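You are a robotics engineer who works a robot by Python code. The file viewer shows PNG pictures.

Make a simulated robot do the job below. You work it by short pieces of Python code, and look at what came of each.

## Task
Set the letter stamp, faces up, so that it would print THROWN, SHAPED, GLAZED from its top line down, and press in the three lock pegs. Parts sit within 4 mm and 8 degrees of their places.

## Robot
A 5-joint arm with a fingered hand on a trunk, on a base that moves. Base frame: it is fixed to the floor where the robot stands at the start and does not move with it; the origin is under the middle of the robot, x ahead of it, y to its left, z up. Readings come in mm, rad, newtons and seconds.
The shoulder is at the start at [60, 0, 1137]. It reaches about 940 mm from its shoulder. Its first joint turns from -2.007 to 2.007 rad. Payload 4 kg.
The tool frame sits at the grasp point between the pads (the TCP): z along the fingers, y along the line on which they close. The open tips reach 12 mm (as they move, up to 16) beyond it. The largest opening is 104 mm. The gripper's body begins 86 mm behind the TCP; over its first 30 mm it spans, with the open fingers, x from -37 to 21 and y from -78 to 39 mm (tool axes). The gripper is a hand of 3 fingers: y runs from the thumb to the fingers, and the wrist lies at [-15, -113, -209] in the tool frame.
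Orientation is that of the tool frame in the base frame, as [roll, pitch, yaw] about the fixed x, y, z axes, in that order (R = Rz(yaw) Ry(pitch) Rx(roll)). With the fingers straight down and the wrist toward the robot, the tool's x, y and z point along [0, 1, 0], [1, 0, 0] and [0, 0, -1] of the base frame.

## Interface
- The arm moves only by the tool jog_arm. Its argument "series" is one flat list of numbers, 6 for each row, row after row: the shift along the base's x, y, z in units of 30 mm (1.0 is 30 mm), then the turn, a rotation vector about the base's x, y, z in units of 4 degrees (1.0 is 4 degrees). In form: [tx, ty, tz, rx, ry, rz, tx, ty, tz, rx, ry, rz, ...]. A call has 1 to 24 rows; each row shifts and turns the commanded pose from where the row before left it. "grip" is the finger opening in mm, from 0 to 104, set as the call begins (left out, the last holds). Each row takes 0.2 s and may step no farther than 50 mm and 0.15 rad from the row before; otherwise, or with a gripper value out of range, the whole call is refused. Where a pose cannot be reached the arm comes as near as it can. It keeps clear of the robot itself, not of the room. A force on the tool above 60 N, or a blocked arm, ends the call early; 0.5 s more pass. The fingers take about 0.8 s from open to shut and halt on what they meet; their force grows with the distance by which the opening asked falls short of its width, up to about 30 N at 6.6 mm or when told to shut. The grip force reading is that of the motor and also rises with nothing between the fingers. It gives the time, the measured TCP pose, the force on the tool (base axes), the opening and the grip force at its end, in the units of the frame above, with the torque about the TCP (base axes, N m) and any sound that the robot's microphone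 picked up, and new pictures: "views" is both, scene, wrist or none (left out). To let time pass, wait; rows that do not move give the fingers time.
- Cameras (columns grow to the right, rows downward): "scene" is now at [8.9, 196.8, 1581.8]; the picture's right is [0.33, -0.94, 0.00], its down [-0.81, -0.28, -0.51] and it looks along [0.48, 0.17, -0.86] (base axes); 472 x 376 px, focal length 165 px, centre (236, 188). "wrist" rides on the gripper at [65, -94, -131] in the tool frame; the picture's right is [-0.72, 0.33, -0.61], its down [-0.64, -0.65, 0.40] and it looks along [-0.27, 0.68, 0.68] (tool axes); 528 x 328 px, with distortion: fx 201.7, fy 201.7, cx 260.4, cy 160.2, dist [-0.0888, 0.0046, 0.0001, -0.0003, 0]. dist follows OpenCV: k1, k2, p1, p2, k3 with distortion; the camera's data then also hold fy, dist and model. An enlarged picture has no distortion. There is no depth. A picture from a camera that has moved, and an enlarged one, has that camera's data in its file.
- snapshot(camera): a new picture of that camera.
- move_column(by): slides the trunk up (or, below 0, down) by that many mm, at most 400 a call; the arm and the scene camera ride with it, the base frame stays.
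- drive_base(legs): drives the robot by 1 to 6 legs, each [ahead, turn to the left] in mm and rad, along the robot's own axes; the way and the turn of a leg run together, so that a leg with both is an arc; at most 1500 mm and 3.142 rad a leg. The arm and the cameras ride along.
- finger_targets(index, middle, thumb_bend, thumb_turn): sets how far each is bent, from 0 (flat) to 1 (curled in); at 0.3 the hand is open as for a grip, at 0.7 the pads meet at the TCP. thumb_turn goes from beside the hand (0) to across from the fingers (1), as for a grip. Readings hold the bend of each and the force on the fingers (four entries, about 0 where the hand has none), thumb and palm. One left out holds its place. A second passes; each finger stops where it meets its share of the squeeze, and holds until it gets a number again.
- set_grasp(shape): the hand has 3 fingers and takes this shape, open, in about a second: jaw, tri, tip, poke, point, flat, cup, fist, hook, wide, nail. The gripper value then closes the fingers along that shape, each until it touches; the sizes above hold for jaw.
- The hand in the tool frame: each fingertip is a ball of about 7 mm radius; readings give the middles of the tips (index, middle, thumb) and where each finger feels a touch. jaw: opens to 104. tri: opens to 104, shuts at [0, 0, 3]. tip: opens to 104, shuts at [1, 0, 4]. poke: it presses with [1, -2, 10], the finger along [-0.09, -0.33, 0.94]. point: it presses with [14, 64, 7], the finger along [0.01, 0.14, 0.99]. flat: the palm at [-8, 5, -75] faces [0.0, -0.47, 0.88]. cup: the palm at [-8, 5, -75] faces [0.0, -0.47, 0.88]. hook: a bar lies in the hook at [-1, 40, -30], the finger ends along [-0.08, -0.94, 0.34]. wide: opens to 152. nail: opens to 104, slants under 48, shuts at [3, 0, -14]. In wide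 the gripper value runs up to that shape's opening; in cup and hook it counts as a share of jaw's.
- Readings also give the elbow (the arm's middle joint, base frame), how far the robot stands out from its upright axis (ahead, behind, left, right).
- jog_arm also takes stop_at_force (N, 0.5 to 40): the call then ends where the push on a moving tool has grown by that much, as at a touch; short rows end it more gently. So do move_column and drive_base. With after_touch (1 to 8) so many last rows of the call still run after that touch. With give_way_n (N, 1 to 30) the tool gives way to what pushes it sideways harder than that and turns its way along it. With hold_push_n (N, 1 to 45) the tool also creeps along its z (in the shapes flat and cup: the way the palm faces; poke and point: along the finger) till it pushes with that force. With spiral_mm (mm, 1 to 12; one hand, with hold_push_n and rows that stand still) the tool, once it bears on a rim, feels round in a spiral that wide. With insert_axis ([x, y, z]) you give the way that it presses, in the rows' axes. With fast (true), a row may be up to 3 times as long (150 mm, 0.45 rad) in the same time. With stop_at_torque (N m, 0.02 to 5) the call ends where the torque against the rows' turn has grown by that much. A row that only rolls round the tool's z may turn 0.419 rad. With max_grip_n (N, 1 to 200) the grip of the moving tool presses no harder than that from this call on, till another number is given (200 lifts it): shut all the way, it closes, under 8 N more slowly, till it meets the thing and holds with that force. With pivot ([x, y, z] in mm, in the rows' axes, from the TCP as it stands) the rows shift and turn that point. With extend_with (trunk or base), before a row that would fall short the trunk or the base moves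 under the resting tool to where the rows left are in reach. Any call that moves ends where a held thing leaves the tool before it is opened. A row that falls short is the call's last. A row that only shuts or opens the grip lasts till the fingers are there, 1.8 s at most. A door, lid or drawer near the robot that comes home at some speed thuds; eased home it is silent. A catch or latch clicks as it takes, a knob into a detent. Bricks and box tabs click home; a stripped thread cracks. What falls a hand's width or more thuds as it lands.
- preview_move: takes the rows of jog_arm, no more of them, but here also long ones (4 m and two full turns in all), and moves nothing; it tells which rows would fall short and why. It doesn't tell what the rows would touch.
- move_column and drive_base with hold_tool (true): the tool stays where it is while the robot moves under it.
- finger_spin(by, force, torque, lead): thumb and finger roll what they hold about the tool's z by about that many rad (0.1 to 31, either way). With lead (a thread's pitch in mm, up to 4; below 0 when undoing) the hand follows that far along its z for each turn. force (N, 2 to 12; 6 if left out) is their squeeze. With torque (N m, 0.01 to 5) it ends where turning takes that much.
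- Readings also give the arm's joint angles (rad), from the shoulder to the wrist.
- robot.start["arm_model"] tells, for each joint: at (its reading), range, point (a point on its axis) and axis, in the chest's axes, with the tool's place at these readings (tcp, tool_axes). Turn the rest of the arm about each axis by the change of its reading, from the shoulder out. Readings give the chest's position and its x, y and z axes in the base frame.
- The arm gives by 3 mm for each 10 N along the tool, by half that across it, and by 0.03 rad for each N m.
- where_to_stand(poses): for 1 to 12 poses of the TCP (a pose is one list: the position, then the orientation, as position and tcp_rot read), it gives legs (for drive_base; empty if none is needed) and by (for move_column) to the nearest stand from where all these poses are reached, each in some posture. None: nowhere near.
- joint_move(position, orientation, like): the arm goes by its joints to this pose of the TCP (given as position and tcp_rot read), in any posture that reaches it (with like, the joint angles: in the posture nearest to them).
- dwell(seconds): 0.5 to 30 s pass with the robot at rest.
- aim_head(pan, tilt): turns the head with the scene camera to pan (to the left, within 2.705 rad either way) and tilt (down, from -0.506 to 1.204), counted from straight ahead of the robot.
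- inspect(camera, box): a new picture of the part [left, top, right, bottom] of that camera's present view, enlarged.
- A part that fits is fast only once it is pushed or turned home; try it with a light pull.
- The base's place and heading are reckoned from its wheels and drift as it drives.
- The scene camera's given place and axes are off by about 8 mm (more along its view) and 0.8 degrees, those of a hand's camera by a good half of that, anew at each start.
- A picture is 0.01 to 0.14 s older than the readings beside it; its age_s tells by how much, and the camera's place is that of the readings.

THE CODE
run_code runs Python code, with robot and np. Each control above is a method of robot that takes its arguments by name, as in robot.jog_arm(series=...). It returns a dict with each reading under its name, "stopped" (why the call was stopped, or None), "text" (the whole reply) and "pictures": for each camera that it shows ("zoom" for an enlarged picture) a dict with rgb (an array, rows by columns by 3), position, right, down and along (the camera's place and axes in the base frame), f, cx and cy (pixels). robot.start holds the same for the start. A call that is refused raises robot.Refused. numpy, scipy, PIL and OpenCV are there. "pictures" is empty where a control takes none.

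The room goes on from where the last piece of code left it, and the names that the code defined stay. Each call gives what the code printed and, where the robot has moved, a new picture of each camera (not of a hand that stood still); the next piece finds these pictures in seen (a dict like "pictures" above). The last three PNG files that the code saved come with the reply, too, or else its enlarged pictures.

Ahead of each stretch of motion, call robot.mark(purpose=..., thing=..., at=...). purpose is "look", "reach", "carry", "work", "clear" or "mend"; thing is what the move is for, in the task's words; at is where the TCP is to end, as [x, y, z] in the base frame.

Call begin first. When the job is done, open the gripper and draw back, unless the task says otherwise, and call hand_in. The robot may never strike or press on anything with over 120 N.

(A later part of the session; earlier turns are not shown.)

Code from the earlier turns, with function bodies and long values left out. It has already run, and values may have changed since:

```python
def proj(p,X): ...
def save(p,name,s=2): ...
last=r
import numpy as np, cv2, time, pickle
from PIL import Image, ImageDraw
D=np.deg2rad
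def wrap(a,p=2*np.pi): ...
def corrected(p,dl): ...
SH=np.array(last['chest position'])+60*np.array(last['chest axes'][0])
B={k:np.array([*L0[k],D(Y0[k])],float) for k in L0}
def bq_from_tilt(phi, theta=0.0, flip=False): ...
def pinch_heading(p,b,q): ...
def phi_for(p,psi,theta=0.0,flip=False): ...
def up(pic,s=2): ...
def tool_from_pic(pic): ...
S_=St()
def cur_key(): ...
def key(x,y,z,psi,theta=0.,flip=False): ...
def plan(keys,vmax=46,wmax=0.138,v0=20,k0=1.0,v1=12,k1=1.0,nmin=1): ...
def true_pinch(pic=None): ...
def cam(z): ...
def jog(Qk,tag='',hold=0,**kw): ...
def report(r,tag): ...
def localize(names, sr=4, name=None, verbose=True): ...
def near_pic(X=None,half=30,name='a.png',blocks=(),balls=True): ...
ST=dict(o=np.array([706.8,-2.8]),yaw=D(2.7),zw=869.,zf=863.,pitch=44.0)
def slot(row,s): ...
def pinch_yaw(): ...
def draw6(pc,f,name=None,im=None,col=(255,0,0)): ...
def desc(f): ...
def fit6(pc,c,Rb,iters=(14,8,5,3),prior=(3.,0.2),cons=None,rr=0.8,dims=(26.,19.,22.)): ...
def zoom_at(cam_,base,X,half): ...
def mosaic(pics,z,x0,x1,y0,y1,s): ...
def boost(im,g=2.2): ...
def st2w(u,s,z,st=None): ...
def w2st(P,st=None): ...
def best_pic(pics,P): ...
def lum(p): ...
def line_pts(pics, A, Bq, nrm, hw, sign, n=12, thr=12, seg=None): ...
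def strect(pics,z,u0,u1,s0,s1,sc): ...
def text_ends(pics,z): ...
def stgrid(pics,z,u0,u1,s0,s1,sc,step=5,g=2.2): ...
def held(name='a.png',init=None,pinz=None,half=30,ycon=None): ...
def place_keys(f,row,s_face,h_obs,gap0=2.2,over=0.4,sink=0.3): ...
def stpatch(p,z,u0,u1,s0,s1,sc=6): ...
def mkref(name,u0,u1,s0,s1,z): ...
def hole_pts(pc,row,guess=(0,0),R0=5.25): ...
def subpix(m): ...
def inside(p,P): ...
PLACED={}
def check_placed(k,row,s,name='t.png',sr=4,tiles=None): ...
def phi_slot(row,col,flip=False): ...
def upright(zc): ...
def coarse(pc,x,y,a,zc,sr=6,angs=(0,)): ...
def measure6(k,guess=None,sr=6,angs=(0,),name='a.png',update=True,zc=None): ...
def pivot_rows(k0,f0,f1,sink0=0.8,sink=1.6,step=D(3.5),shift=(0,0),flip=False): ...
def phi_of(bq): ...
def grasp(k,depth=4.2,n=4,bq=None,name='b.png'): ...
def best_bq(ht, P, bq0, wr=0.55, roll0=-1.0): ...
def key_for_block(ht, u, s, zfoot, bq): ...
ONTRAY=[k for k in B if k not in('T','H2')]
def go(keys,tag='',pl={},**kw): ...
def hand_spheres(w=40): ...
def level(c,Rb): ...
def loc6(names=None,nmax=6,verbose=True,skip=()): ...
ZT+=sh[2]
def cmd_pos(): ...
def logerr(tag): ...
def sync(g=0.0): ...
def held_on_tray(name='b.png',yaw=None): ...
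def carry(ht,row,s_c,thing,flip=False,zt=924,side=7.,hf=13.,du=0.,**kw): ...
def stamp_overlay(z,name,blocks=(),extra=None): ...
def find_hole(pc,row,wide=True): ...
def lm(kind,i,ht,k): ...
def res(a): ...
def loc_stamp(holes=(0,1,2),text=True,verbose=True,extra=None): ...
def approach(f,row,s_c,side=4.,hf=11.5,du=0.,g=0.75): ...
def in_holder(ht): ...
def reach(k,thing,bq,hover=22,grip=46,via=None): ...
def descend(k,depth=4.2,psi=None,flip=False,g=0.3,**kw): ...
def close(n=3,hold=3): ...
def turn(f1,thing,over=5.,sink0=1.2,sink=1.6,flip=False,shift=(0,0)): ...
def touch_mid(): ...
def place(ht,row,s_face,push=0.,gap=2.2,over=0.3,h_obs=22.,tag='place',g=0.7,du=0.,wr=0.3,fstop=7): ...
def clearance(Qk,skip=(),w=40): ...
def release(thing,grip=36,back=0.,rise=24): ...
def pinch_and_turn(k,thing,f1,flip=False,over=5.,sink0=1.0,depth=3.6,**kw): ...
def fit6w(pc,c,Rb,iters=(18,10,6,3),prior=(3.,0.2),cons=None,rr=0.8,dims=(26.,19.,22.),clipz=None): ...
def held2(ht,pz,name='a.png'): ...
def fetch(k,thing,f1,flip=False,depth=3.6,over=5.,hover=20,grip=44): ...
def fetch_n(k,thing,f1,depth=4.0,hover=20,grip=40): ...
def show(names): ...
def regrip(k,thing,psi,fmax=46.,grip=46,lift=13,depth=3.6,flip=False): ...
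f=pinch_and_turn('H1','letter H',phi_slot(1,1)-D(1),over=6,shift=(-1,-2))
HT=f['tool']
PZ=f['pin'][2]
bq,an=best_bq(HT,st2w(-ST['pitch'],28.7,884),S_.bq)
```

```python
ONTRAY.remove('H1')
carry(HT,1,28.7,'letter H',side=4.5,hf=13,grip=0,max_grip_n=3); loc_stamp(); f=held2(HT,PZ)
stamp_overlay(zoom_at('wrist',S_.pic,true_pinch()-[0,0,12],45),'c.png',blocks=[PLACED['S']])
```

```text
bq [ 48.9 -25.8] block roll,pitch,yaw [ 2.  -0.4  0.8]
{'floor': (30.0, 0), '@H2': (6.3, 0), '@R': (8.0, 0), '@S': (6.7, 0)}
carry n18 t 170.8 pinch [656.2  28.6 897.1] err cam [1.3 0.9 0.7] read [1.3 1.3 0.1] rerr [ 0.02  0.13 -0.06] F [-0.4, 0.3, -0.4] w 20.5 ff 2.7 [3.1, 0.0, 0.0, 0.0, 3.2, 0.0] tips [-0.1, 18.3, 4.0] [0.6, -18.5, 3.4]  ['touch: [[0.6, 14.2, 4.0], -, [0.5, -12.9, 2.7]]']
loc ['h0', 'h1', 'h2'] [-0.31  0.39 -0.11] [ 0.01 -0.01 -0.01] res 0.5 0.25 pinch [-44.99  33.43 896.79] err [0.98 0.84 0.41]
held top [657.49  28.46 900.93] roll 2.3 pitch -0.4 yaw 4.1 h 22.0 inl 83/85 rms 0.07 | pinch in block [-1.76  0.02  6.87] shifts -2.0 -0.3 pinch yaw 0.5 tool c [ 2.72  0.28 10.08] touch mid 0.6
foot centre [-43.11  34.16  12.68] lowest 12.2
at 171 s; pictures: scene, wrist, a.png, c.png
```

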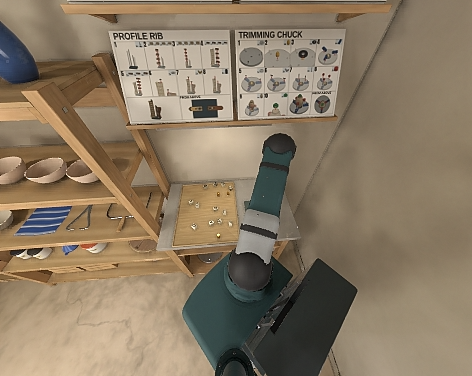

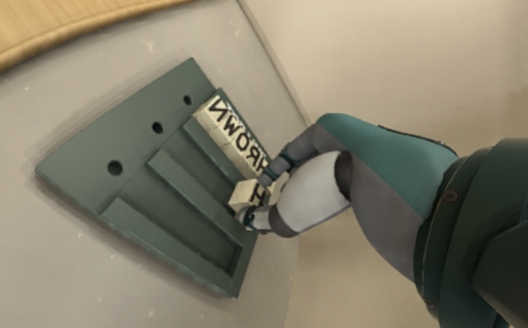

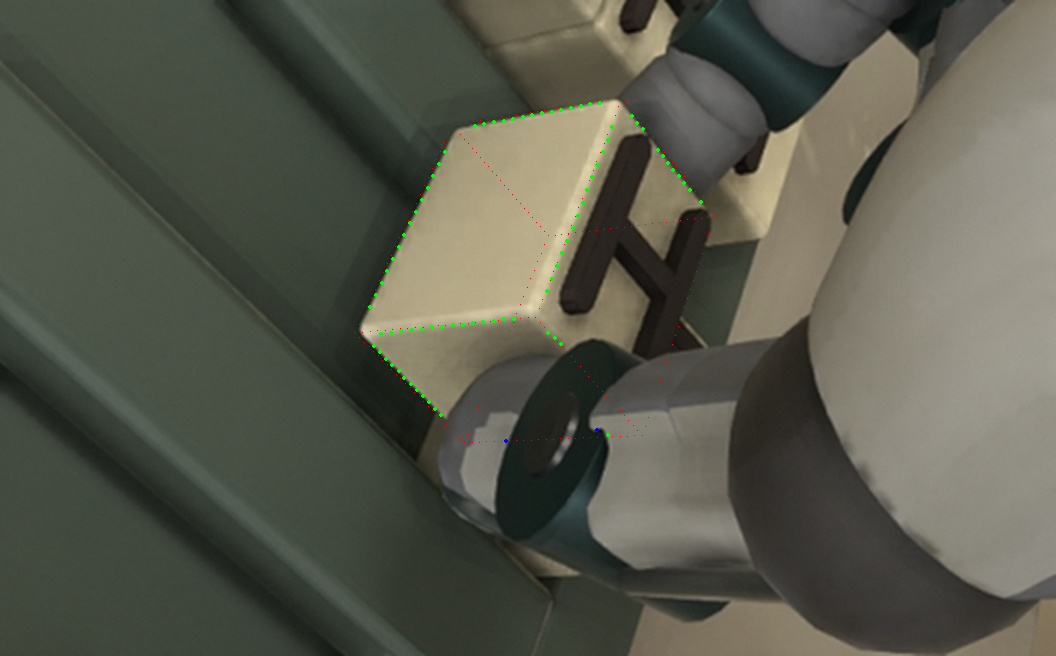

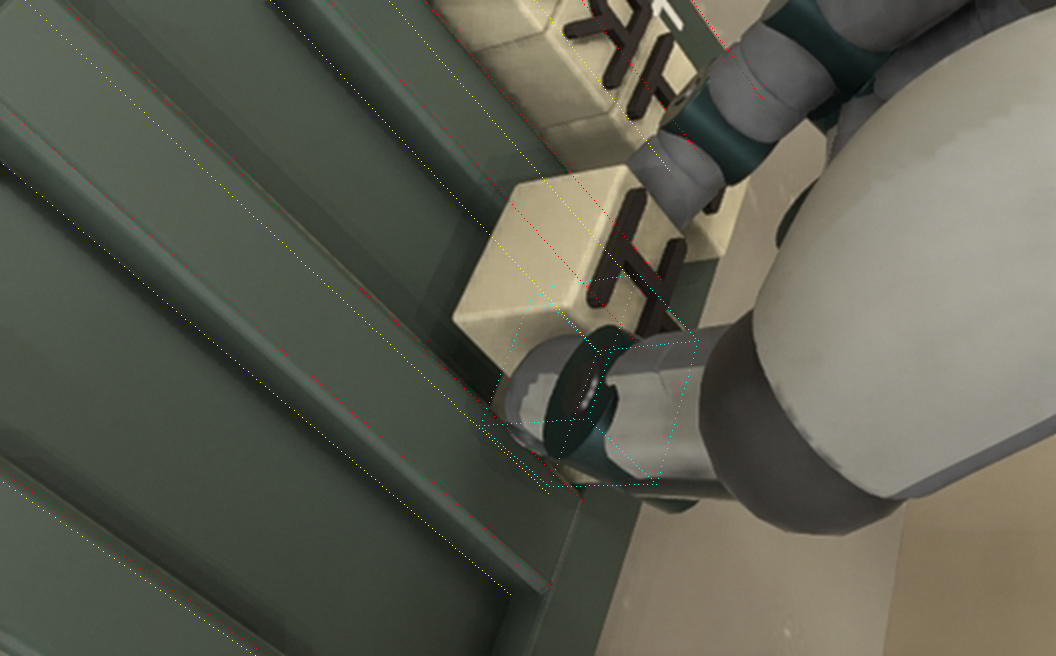

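```python
place(f['tool'],1,19.1,push=0.8); loc_stamp(); f2=held2(f['tool'],PZ)
```

```text
block roll,pitch,yaw [ 3.1 -0.2  0.3]
foot above floor at the end -0.2
place n9 t 172.8 pinch [655.   22.  884.4] err cam [ 0.  -1.3  0.1] read [ 0.4 -1.3 -0.3] rerr [ 0.01  0.11 -0.09] F [0.0, -0.1, 0.5] w 20.5 ff 2.8 [3.2, 0.0, 0.0, 0.1, 3.3, 0.1] tips [-0.1, 18.3, 4.0] [0.6, -18.5, 3.4]  ['touch: [[0.2, 13.4, 3.9], -, [-0.3, -13.0, 3.3]]']
loc ['h0', 'h1', 'h2'] [-0.78 -0.63 -0.88] [ 0.04 -0.02 -0.01] res 0.8 0.38 pinch [-46.31  28.33 884.35] err [-0.35  0.05  0.07]
held top [656.36  23.36 888.61] roll 2.9 pitch -0.2 yaw 3.0 h 22.0 inl 63/65 rms 0.08 | pinch in block [-1.67 -0.13  6.75] shifts -2.1 -0.8 pinch yaw -0.8 tool c [2.79 0.19 9.93] touch mid 0.4
foot centre [-44.59  29.36   0.38] lowest -0.1
at 173 s; pictures: scene, wrist, a.png
```

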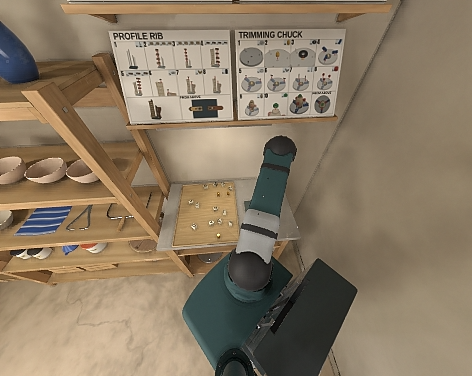

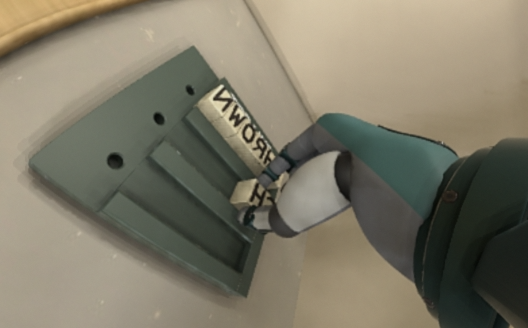

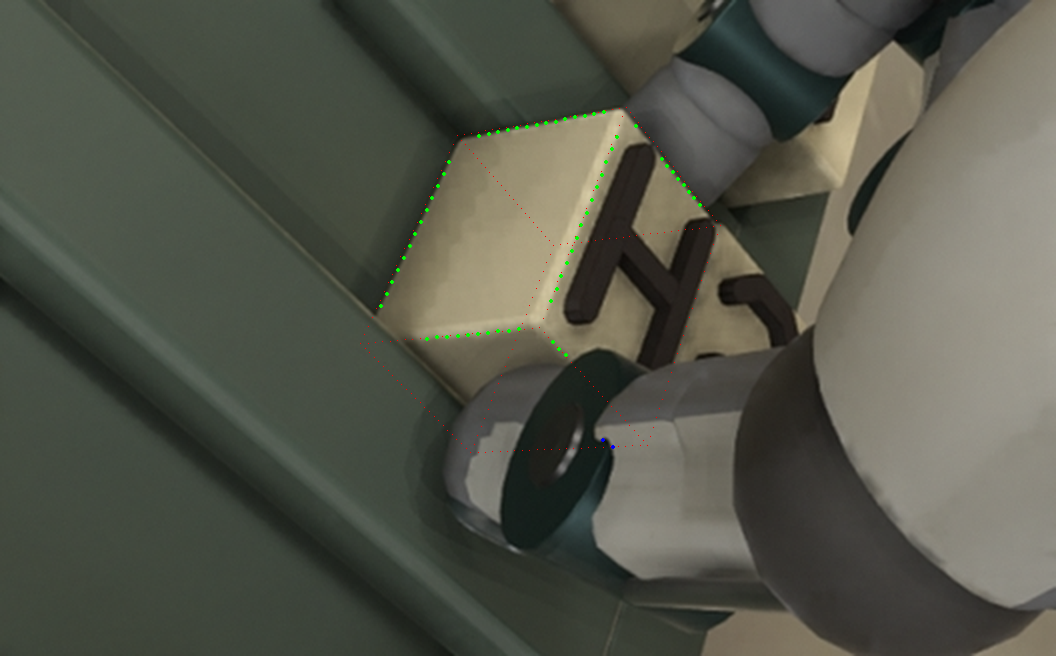

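```python
release('letter H',grip=29,back=0.3); loc_stamp(); PLACED['H1']=check_placed('H1',1,28.7)
p=[735,507,876]; h=np.arctan2(p[1]-SH[1],p[0]-SH[0])
for ph in (-60,-55,-50,-46,-43,-40,40,43,46,50,55): 
    bq=bq_from_tilt(D(ph)); print(ph, round(np.degrees(pinch_heading(p,*bq)-h),1), np.degrees(bq).round(1))
```

```text
release n6 t 174.3 pinch [655.   24.  909.4] err cam [ 0.8 -0.9  1.3] read [ 1.4 -1.6 -0.2] rerr [ 0.04 -0.1  -0.1 ] F [0.8, 0.7, 0.7] w 28.7 ff 0.1 [0.1, 0.0, 0.0, 0.0, 0.0, 0.0] tips [0.7, 22.5, 4.1] [0.8, -23.0, 3.4]  []
loc ['h0', 'h1', 'h2'] [-0.64  0.01 -0.28] [-0.03 -0.01  0.02] res 0.4 0.23 pinch [-46.44  29.37 909.03] err [ 0.3  -0.51  0.93]
H1 u -0.35 s 29.02 free z -1.9 roll 1.7 pitch 0.3 yaw 1.0 85
-60 -52.5 [23.5 70.8]
-55 -51.0 [27.3 67.1]
-50 -49.1 [30.9 63.2]
-46 -47.2 [33.7 59.8]
-43 -45.7 [35.7 57.2]
-40 -44.0 [37.7 54.4]
40 42.3 [ 37.7 -54.4]
43 44.1 [ 35.7 -57.2]
46 45.8 [ 33.7 -59.8]
50 47.8 [ 30.9 -63.2]
55 49.9 [ 27.3 -67.1]
at 174 s; pictures: scene, wrist, t.png
```

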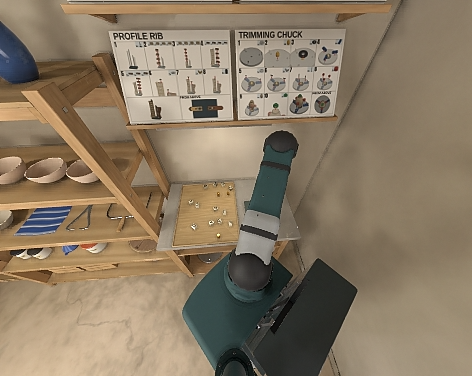

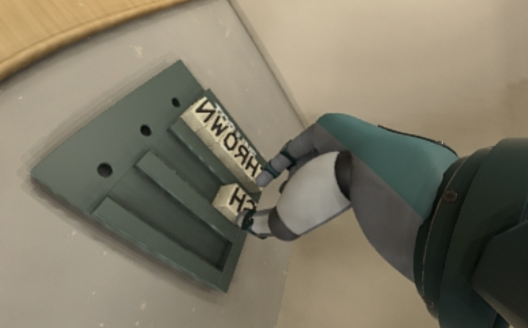

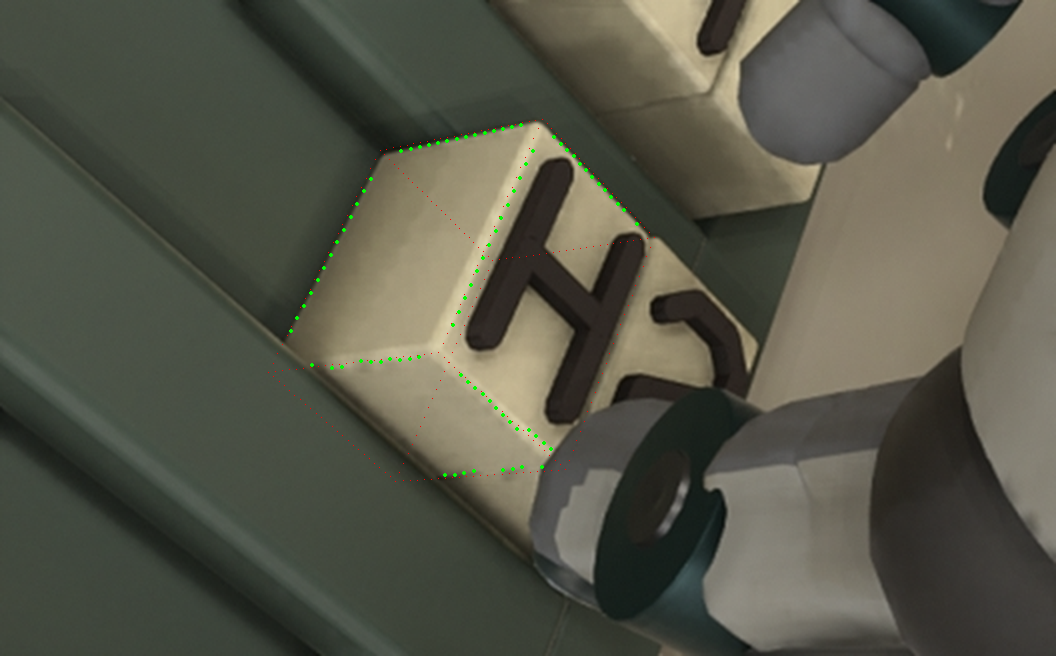

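```python
for k in ('A1','A2','G'):
    x,y,a=B[k]; kk=key(x,y,ZT-4,a+np.pi/2); f0=phi_of(kk[3:])
    print(k,np.degrees(f0),clearance(pivot_rows(kk,f0,D(-49)),skip=[k],w=19),clearance([kk],skip=[k],w=40))
    Qk=[np.r_[x,y,ZT-3.6+13*h,bq_from_tilt(D(-49+95*t))] for t,h in ((0.03,0.3),(0.15,0.75),(0.33,0.97),(0.5,1),(0.67,0.97),(0.85,0.85),(0.98,0.55),(1,0))]
    print('   regrip',clearance(Qk,w=46))
```

```text
A1 -0.18555509396463954 {'floor': (6.8, 0), 'C': (-1.9, 9)} {'floor': (9.1, 0), 'C': (8.9, 5)}
   regrip {'floor': (9.9, 0), 'A1': (4.5, 4), 'C': (-4.0, 5)}
A2 2.9820234160767085 {'floor': (6.7, 0), 'E2': (-6.6, 10)} {'floor': (9.1, 0)}
   regrip {'floor': (9.9, 0), 'A2': (4.4, 4), 'E2': (-1.4, 10)}
G 2.7520155907739805 {'floor': (6.7, 0), 'L': (8.7, 9)} {'floor': (9.1, 0)}
   regrip {'floor': (9.9, 0), 'G': (4.4, 4), 'L': (8.1, 5), 'p3': (5.0, 14)}
at 174 s; pictures: none, as the robot has not moved
```

```python
def two_stroke_clear(k,shift,fa=-49,fb=46,f2=17,grip=46,shift2=(0,0)):
    x,y,a=B[k]; kk=key(x,y,ZT-4,a+np.pi/2); f0=phi_of(kk[3:])
    c1=clearance(pivot_rows(kk,f0,D(fa),shift=shift),skip=[k],w=19); x+=shift[0]; y+=shift[1]
    Qk=[np.r_[x,y,ZT-3.6+13*h,bq_from_tilt(D(fa+(fb-fa)*t))] for t,h in ((0,0),(0.03,0.3),(0.15,0.75),(0.33,0.97),(0.5,1),(0.67,0.97),(0.85,0.85),(0.98,0.55),(1,0))]
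    c2=clearance(Qk,skip=[k],w=grip); c3=clearance(pivot_rows(Qk[-1],D(fb),D(f2-6*np.sign(fb)),shift=shift2),skip=[k],w=26)
    return c1,c2,c3
for sh in ((10,0),(15,5),(10,10),(20,5),(15,12),(5,12)):
    print(sh,two_stroke_clear('A1',sh))
```

```text
(10, 0) ({'floor': (6.8, 0), 'C': (6.4, 9)}, {'floor': (9.3, 0), 'C': (-4.0, 5)}, {'floor': (7.8, 0), 'C': (-0.1, 5)})
(15, 5) ({'floor': (6.8, 0), 'C': (12.0, 9)}, {'floor': (9.3, 0), 'C': (-2.7, 5)}, {'floor': (7.8, 0), 'C': (4.6, 5)})
(10, 10) ({'floor': (6.8, 0), 'C': (9.8, 9)}, {'floor': (9.3, 0), 'C': (-0.3, 5)}, {'floor': (7.8, 0), 'C': (8.0, 5)})
(20, 5) ({'floor': (6.8, 0)}, {'floor': (9.3, 0), 'C': (-0.5, 5)}, {'floor': (7.8, 0), 'C': (6.6, 5)})
(15, 12) ({'floor': (6.8, 0)}, {'floor': (9.3, 0), 'C': (1.5, 5)}, {'floor': (7.8, 0), 'C': (10.5, 5)})
(5, 12) ({'floor': (6.8, 0), 'C': (7.6, 9)}, {'floor': (9.3, 0), 'C': (1.3, 5)}, {'floor': (7.8, 0), 'C': (9.9, 5)})
at 174 s; pictures: none, as the robot has not moved
```

```python
print(two_stroke_clear('A1',(13,19),grip=44))
fetch_n('A1','letter A',D(-30))
```

```text
({'floor': (6.8, 0)}, {'floor': (9.3, 0), 'C': (7.8, 5)}, {'floor': (7.8, 0)})
phi -0.2 -> -30.0 {'floor': (7.3, 0), 'C': (11.7, 9)} {'floor': (9.1, 0), 'C': (8.9, 5)}
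{'floor': (33.1, 0)}
to A1 n15 t 177.7 pinch [732.9 508.8 898.5] err cam [-1.8  1.4 -1.5] read [-1.   1.3 -1.2] rerr [ 0.21  0.45 -0.48] F [-0.3, 1.0, 0.1] w 37.4 ff 0.1 [0.0, 0.0, 0.0, 0.0, 0.0, 0.1] tips [0.2, 27.0, 5.4] [0.0, -29.1, 3.5]  []
loc ['C', 'E1'] [ 1.13 -0.64 -0.43] [-0.    0.1  -0.03] res [0.2 0.7] err [-1.    1.17 -0.04]
A1 [734.97 507.54] yaw 117.9 moved [0.3 0.1] turned -1.5 inl 93/94 rms 0.07
down n4 t 178.9 pinch [734.3 507.2 875. ] err cam [-0.6 -0.3 -1. ] read [-0.4 -0.8 -1.5] rerr [-0.05  0.42 -0.35] F [0.2, 0.6, 0.3] w 37.4 ff 0.1 [0.0, 0.0, 0.0, 0.0, 0.1, 0.0] tips [0.2, 27.0, 5.4] [0.0, -29.1, 3.5]  []
loc ['C', 'A1'] [-0.06 -0.69 -0.26] [ 0.02 -0.    0.  ] res [0.5 0.5] err [-0.64  0.31 -0.58]
at 179 s; pictures: scene, wrist, c.png, a.png
```

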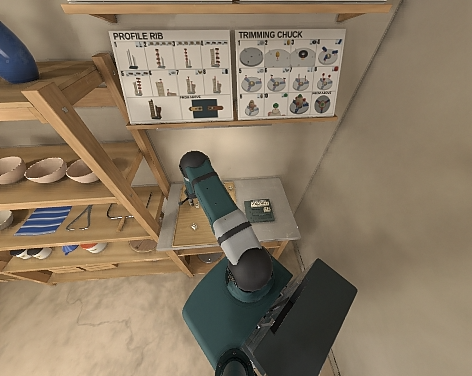

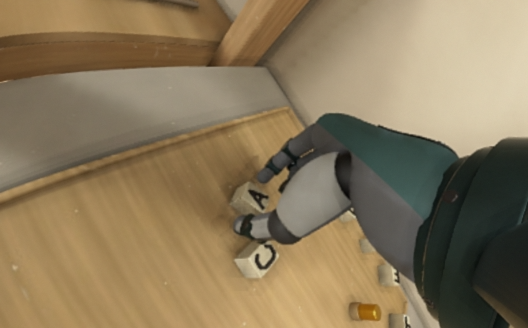

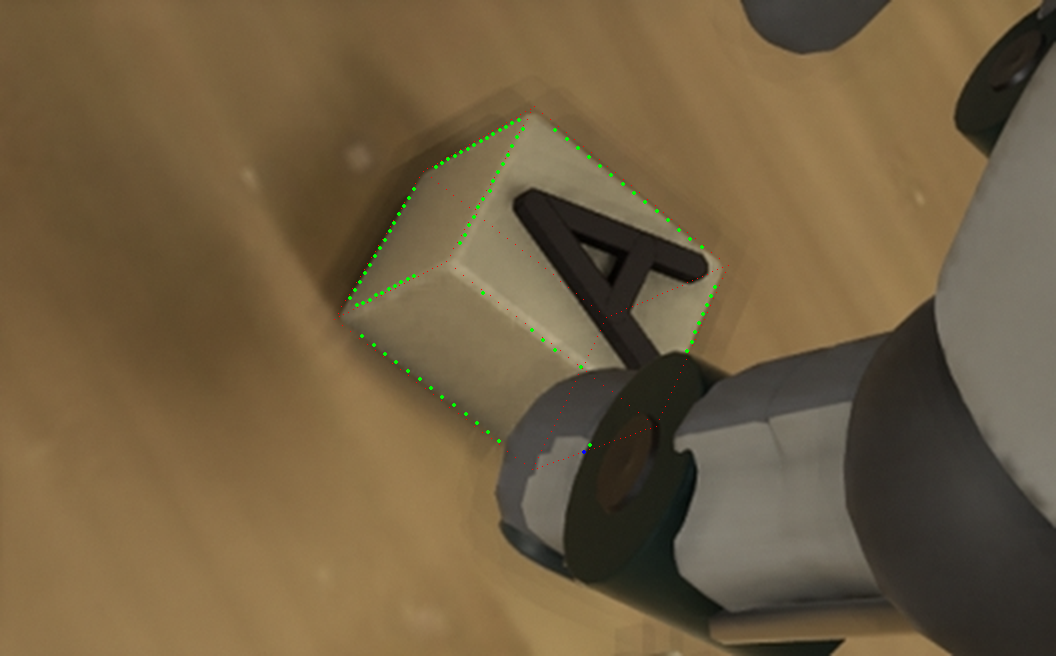

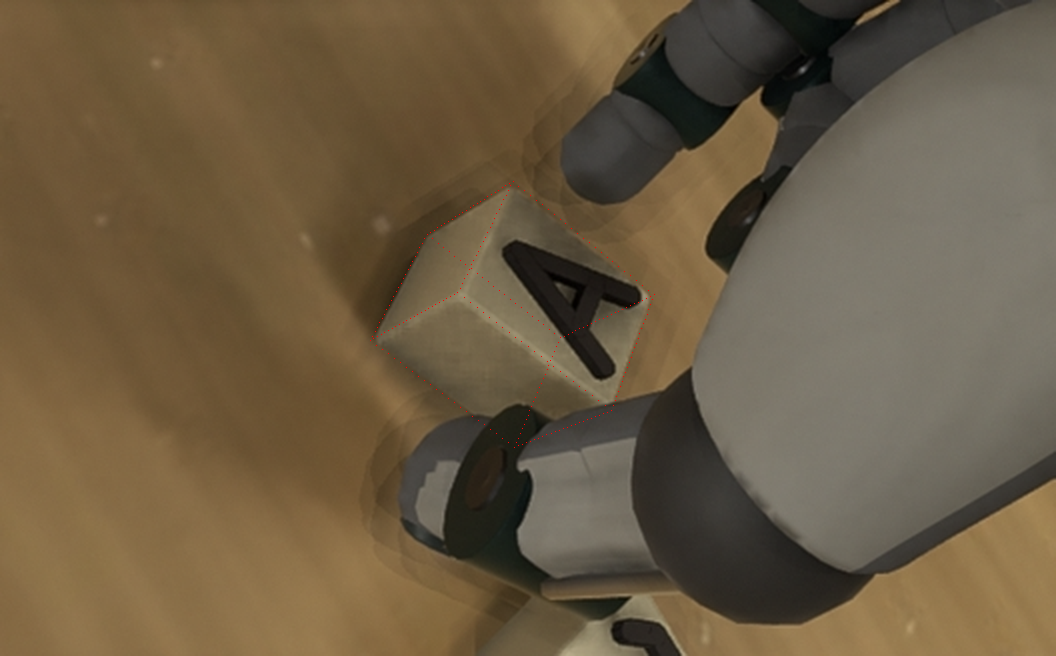

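```python
def stroke1(k,thing,fa,shift=(0,0),depth=4.2,flip=False,sink0=0.8):
    x,y,a=B[k]; e=true_pinch()-[x,y,ZT-depth]; print('off',e.round(1)); sync(); k0=cur_key()
    if np.abs(e).max()>1.2: k0[:3]-=0.6*e
    y0=pinch_yaw()
    jog([k0],'close',hold=3,grip=0,max_grip_n=3)
    turn(D(fa),thing,over=0,sink0=sink0,shift=shift,flip=flip); loc6(skip=[k])
    tp=true_pinch(); da=wrap(pinch_yaw()-y0,2*np.pi); print(tp.round(1),'pinch turned %.1f'%np.degrees(da))
    return measure6(k,guess=[tp[0],tp[1],a+da],angs=-np.sign(da)*D(np.array([-3,1,5,9])),name='b.png')
import inspect as _i
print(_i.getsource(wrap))
```

```text
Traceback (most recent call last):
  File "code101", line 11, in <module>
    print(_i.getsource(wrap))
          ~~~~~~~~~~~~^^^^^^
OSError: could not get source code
at 179 s; pictures: none, as the robot has not moved
```

```python
print(wrap(3.5,2*np.pi),wrap(2.0,2*np.pi),wrap(2.0,np.pi),wrap(2.0),wrap(3.5))
assert abs(wrap(2.0,2*np.pi)-2.0)<1e-9 and abs(wrap(3.5,2*np.pi)-(3.5-2*np.pi))<1e-9
f=stroke1('A1','letter A',-49,shift=(13,19))
```

```text
-2.7831853071795862 2.0 -1.1415926535897931 2.0 -2.7831853071795862
off [-0.6  0.3 -0.4]
close n4 t 180.7 pinch [734.4 507.1 875. ] err cam [-0.9 -0.3 -1.1] read [-0.7 -0.6 -1.6] rerr [-0.05  0.38 -0.3 ] F [0.0, 0.9, -0.7] w 15.3 ff 2.2 [3.3, 0.0, 0.0, 0.1, 3.3, 0.0] tips [0.8, 13.7, 4.7] [-0.4, -16.6, 3.4]  ['mean force: [-0.05, -0.12, -0.07]', 'touch: [[0.0, 8.1, 3.0], -, [-0.1, -10.4, 3.2]]']
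pivot n12 t 183.4 pinch [747.1 527.6 874.2] err cam [-0.2  1.2  0.5] read [-0.  -1.1 -1.1] rerr [ 0.    0.05 -0.07] F [0.6, 0.2, 0.8] w 14.9 ff 1.3 [1.6, 0.1, 0.0, 0.1, 1.6, 0.1] tips [-0.3, 14.2, 4.6] [-0.4, -16.6, 3.4]  ['touch: [[0.4, 8.1, 3.9], -, [-0.7, -11.2, 3.3]]']
no landmarks
[747.1 527.6 874.2] pinch turned -44.4
A1 [747.32 527.48] yaw 78.4 moved [12.4 19.9] turned -39.5 inl 68/71 rms 0.11
at 183 s; pictures: scene, wrist, b.png
```

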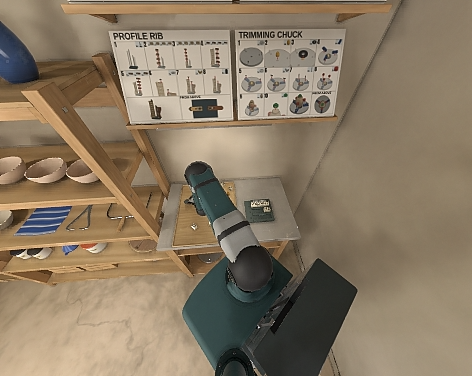

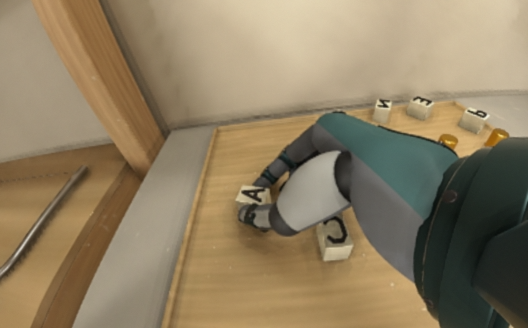

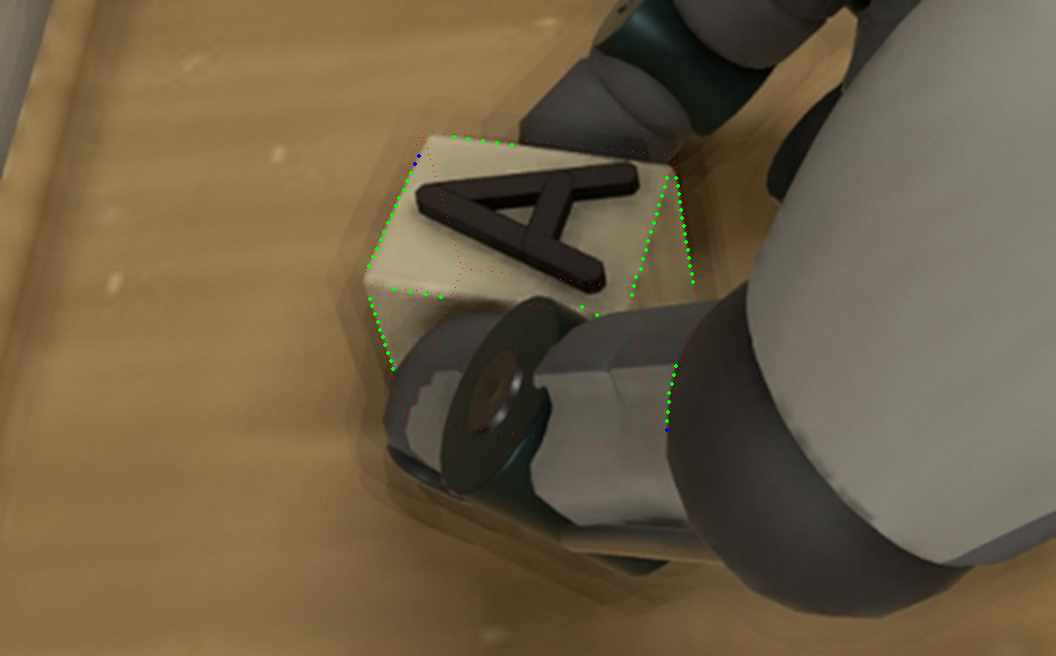

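```python
regrip('A1','letter A',B['A1'][2],grip=44)
loc6(skip=['A1']); f=measure6('A1',angs=D(np.array([-4,0,4])),name='b.png'); print(true_pinch(),np.degrees(pinch_yaw()))
```

```text
phi -49.0 -> 46.0, heading 77.8 for 78.4
22 {'floor': (9.9, 0), 'A1': (5.2, 4), 'C': (8.7, 5)}
regrip n22 t 188.4 pinch [748.1 527.4 875.3] err cam [ 0.8 -0.1 -1. ] read [ 0.1 -1.2 -0.2] rerr [-0.06  0.22 -0.24] F [-0.2, 0.3, -0.2] w 40.4 ff 0.1 [0.0, 0.0, 0.0, 0.0, 0.1, 0.0] tips [0.1, 28.7, 4.4] [0.4, -29.8, 2.6]  []
loc ['C'] [-0.68  0.16 -0.65] [-0.01 -0.02  0.01] res [0.6] err [ 0.31 -0.84 -1.53]
A1 [748.59 525.78] yaw 78.0 moved [ 1.3 -1.7] turned -0.4 inl 70/80 rms 0.08
[747.62949291 526.64682789 874.86015083] 77.8218131259454
at 188 s; pictures: scene, wrist, b.png
```

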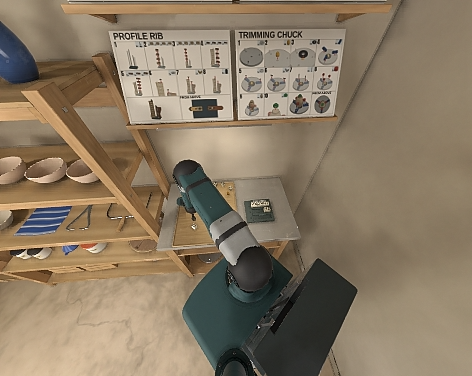

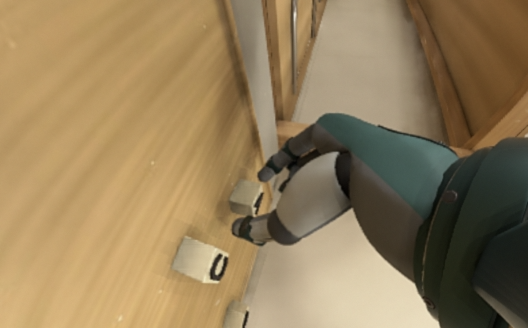

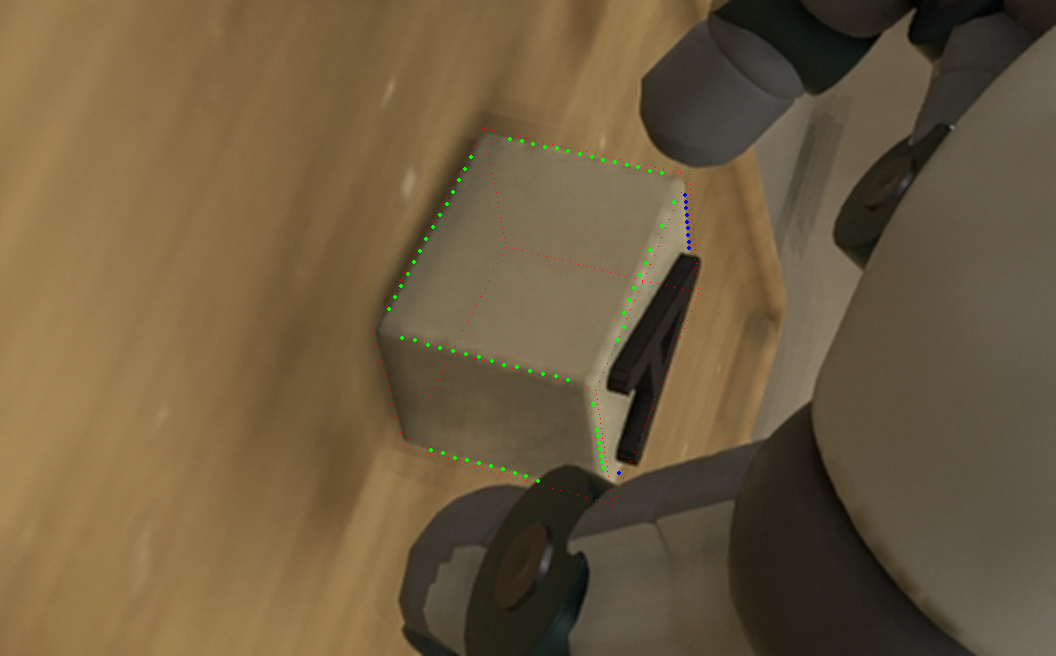

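```python
def ready(f,row,s_c,flip=False):
    bq0=S_.bq if not flip else np.array([np.pi-S_.bq[0],np.clip(S_.bq[1]-np.pi*np.sign(S_.bq[1]),-2.99,2.99)])
    bq,an=best_bq(f['tool'],st2w(-ST['pitch']*row,s_c,884),bq0); print('at slot roll,pitch,yaw',an.round(1))
    return f['inl'].sum()>50 and abs(an[0])<4 and np.abs(an[1:]).max()<1.8 and abs(f['pin'][1])<2.5 and 5.0<f['pin'][2]<9.5
def to_hover(k,thing,f,row,s_c):
    global HT,PZ
    HT=f['tool']; PZ=f['pin'][2]; ONTRAY.remove(k)
    carry(HT,row,s_c,thing,side=4.5,hf=13,grip=0,max_grip_n=3); loc_stamp(); return held2(HT,PZ)
f=pinch_and_turn('A1','letter A',phi_slot(1,2)-D(1.5),over=6)
if ready(f,1,47.8): f=to_hover('A1','letter A',f,1,47.8)
```

```text
off [-1.   0.9 -1.5]
close n4 t 189.7 pinch [748.8 526.  876.3] err cam [ 0.8 -0.7 -0.9] read [-0.4  0.4 -0.5] rerr [-0.15  0.21 -0.15] F [0.2, -0.2, -0.3] w 19.3 ff 3.0 [3.8, 0.1, 0.0, 0.0, 3.9, 0.0] tips [-0.3, 16.5, 4.3] [0.3, -20.3, 2.9]  ['mean force: [0.12, -0.26, -0.05]', 'touch: [[-0.4, 11.8, 4.2], -, [0.3, -14.0, 3.0]]']
pivot n12 t 192.6 pinch [749.1 525.8 874.9] err cam [ 0.7 -1.4  0.1] read [-0.4 -0.6  0. ] rerr [ 0.    0.11 -0.3 ] F [1.0, 0.8, 0.3] w 19.5 ff 0.3 [2.0, 0.0, 0.0, 0.1, 2.1, 0.0] tips [-0.3, 16.5, 4.3] [0.3, -20.3, 2.9]  ['touch: [[0.8, 11.8, 3.8], -, [0.2, -13.8, 2.9]]']
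loc ['C', 'D1'] [-0.09 -0.72 -0.62] [-0.02  0.04  0.01] res [0.7 1.1] err [ 0.13 -0.91  0.64]
on tray top [748.43 526.75 880.86] roll 4.5 pitch -0.3 yaw 53.0 h 22.0 inl 79/79 rms 0.07 | pinch in block [-0.37 -0.87  5.62] shifts -2.5 -3.6 pinch yaw 51.2 tool c [ 3.13 -1.04  8.59] tips mid y -1.9
at slot roll,pitch,yaw [ 3.4 -0.5  1.1]
bq [ 49.8 -25.8] block roll,pitch,yaw [ 3.4 -0.5  1.1]
{'floor': (29.1, 0), '@R': (4.7, 0), '@O': (6.7, 0), '@H1': (6.7, 4)}
carry n16 t 196.2 pinch [655.3  46.  896.6] err cam [0.1 0.5 0.8] read [-1.3 -0.2  0.2] rerr [ 0.17  0.17 -0.2 ] F [0.3, -0.3, -0.1] w 18.4 ff 3.3 [3.4, 0.1, 0.1, 0.0, 3.6, 0.1] tips [0.6, 17.3, 4.0] [-0.2, -18.9, 2.9]  ['touch: [[0.2, 12.9, 4.3], -, [0.0, -13.0, 3.1]]']
loc ['h0', 'h1', 'h2'] [-0.38  0.51 -1.34] [ 0.   -0.01 -0.01] res 0.3 0.21 pinch [-45.91  51.37 896.92] err [-1.28  0.95  1.13]
held top [655.16  46.44 901.63] roll 3.4 pitch 0.5 yaw 5.7 h 22.0 inl 80/80 rms 0.06 | pinch in block [-1.23 -0.19  6.29] shifts -2.4 -1.0 pinch yaw 2.5 tool c [ 2.75 -0.27  9.46] touch mid -0.1
foot centre [-44.89  52.63  13.4 ] lowest 12.7
at 196 s; pictures: scene, wrist, b.png, a.png
```

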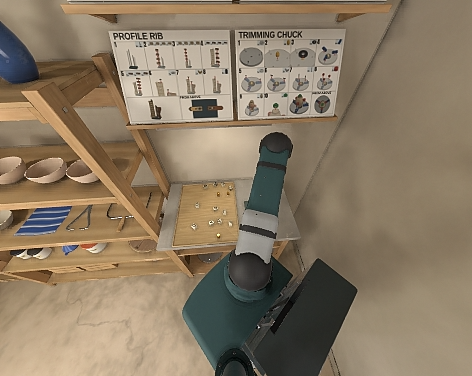

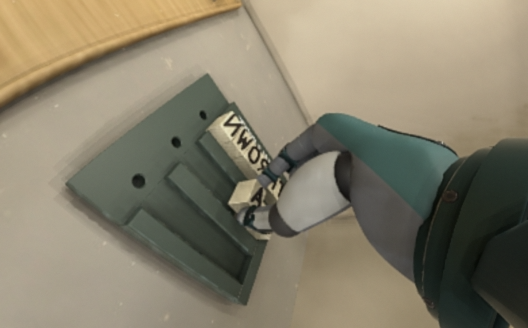

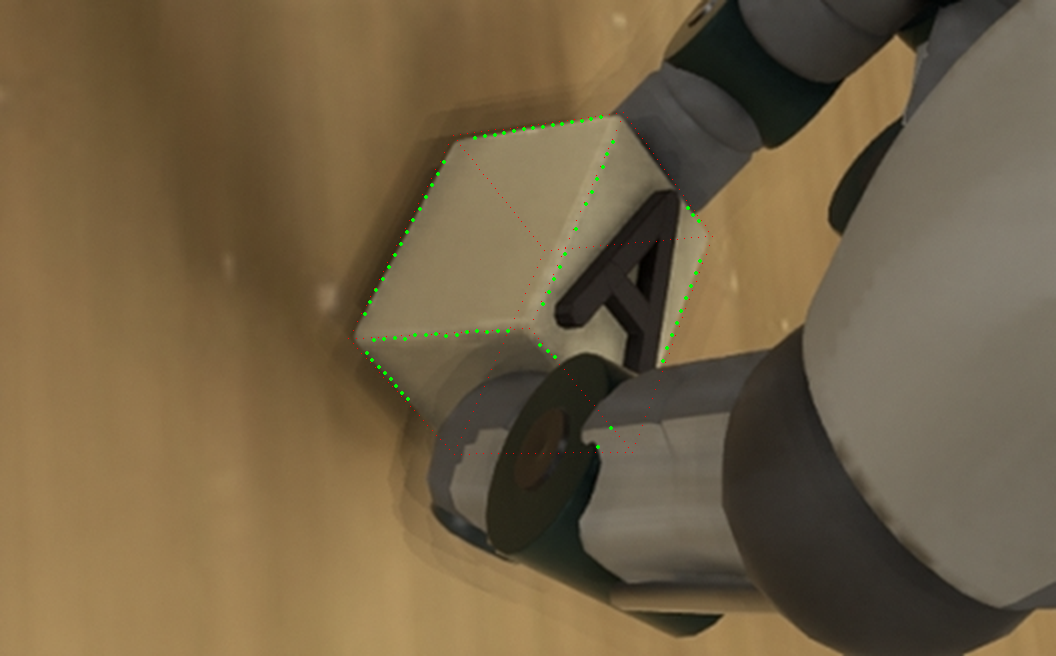

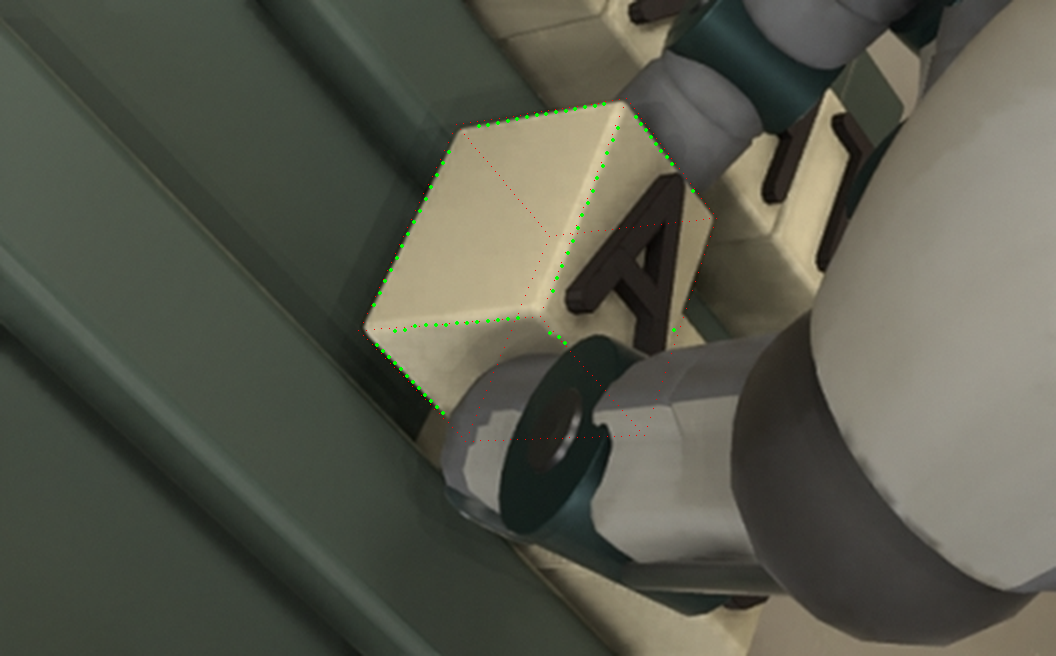

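```python
place(f['tool'],1,38.2,push=0.6,wr=0.42); loc_stamp(); f2=held2(f['tool'],PZ)
```

```text
block roll,pitch,yaw [ 4.5 -0.4  0.8]
foot above floor at the end -0.2
place n9 t 198.2 pinch [654.6  43.  884.2] err cam [0.  0.9 0.3] read [ 0.   1.3 -0.3] rerr [0.02 0.25 0.05] F [0.0, 0.9, 2.7] w 18.4 ff 3.1 [3.7, 0.0, 0.1, 0.1, 6.3, 0.1] tips [0.6, 17.3, 4.0] [-0.2, -18.9, 2.9]  ['touch: [[-0.3, 12.9, 4.0], -, [2.0, -16.9, 6.8]]']
loc ['h0', 'h1', 'h2'] [ 0.1   0.22 -0.12] [ 0.02  0.   -0.01] res 0.8 0.41 pinch [-45.58  47.86 884.26] err [-0.1   0.77  0.44]
held top [655.31  43.38 889.32] roll 4.7 pitch -0.2 yaw 3.2 h 22.0 inl 71/71 rms 0.08 | pinch in block [-0.95 -0.84  5.99] shifts -3.9 -4.3 pinch yaw 0.3 tool c [ 3.25 -0.56  8.96] touch mid -1.1
foot centre [-44.56  50.09   1.13] lowest 0.3
at 198 s; pictures: scene, wrist, a.png
```

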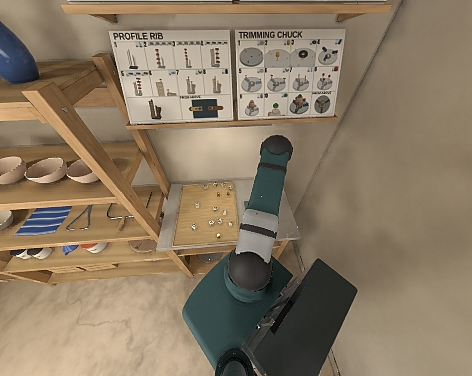

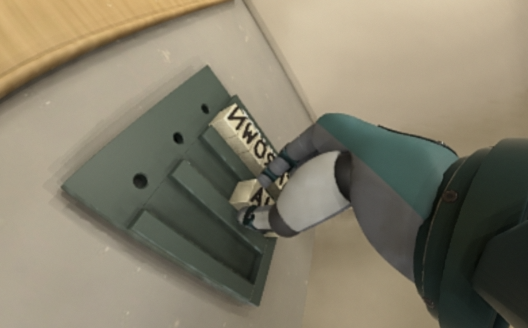

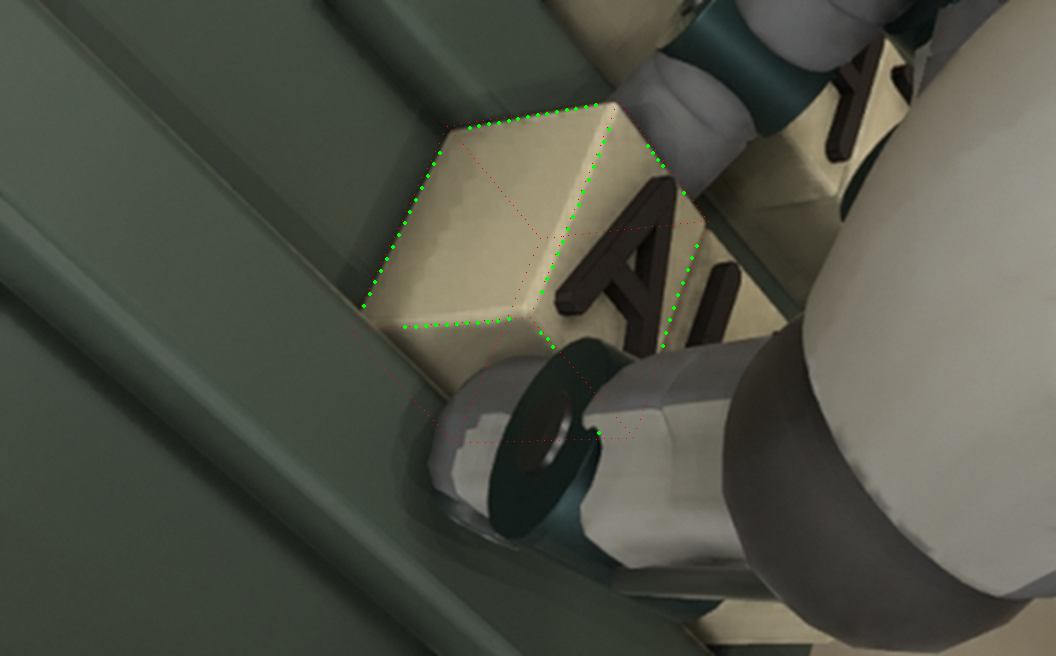

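```python
release('letter A',grip=29,back=0.3); loc_stamp(); PLACED['A1']=check_placed('A1',1,48.5)
```

```text
release n6 t 199.8 pinch [653.2  44.  907.2] err cam [-1.3  0.6 -0.1] read [-1.3 -0.2 -0.5] rerr [-0.03  0.21 -0.04] F [0.1, 0.3, 0.0] w 27.1 ff 0.1 [0.0, 0.0, 0.1, 0.0, 0.0, 0.1] tips [1.1, 21.3, 4.0] [0.4, -23.4, 2.9]  []
loc ['h0', 'h1', 'h2'] [ 0.8  -0.46 -0.19] [ 0.04  0.01 -0.01] res 0.4 0.21 pinch [-46.17  49.04 908.08] err [-0.77  0.65  0.75]
A1 u -0.27 s 48.03 free z -1.6 roll -1.1 pitch -1.2 yaw 1.1 91
at 200 s; pictures: scene, wrist, t.png
```

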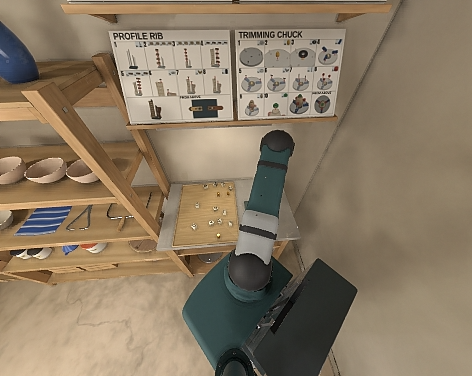

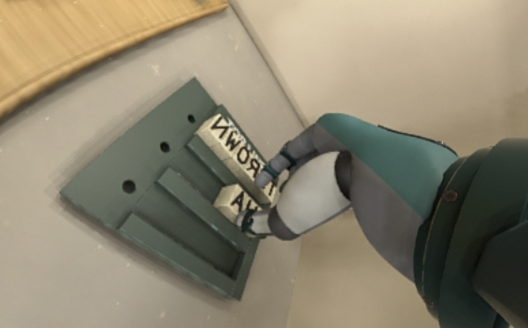

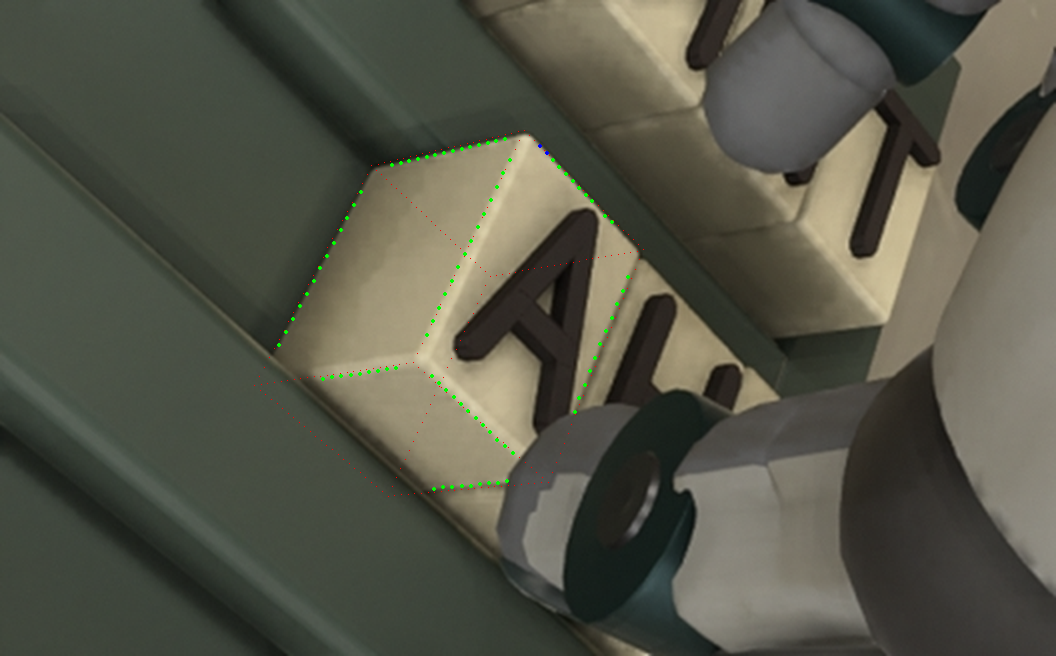

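```python
p,R=tool_from_pic(corrected(S_.pic,S_.v))
T=np.array(last['fingertips'][2]); I=np.array(last['fingertips'][0]); print(T,I)
z=zoom_at('wrist',S_.pic,p+R@(T+[0,-3,-8]),24); pc=cam(z); im=up(pc); d=ImageDraw.Draw(im)
def circ(c,r,col):
    X=p+R@np.array(c,float); v=X-pc['position']; v/=np.linalg.norm(v); e1=np.cross(v,[0,0,1.]); e1/=np.linalg.norm(e1); e2=np.cross(v,e1); t=np.linspace(0,6.28,120)
    for u,vv in (proj(pc,X+r*(np.cos(t)[:,None]*e1+np.sin(t)[:,None]*e2))+.5)*2: d.point((u,vv),fill=col)
circ(T,7,(255,0,0)); circ(T+[0,-4.5,-10],7.5,(255,255,0)); circ(T+[0,-9,-20],9,(0,255,255))
im.save('a.png')
sc=robot.snapshot(camera='scene')['pictures']['scene']
z2=zoom_at('scene',sc,p+R@np.array([0,0,-20.]),60); save(z2,'b.png',2)
```

```text
[  0.4 -23.4   2.9] [ 1.1 21.3  4. ]
at 200 s; pictures: a.png, b.png
```

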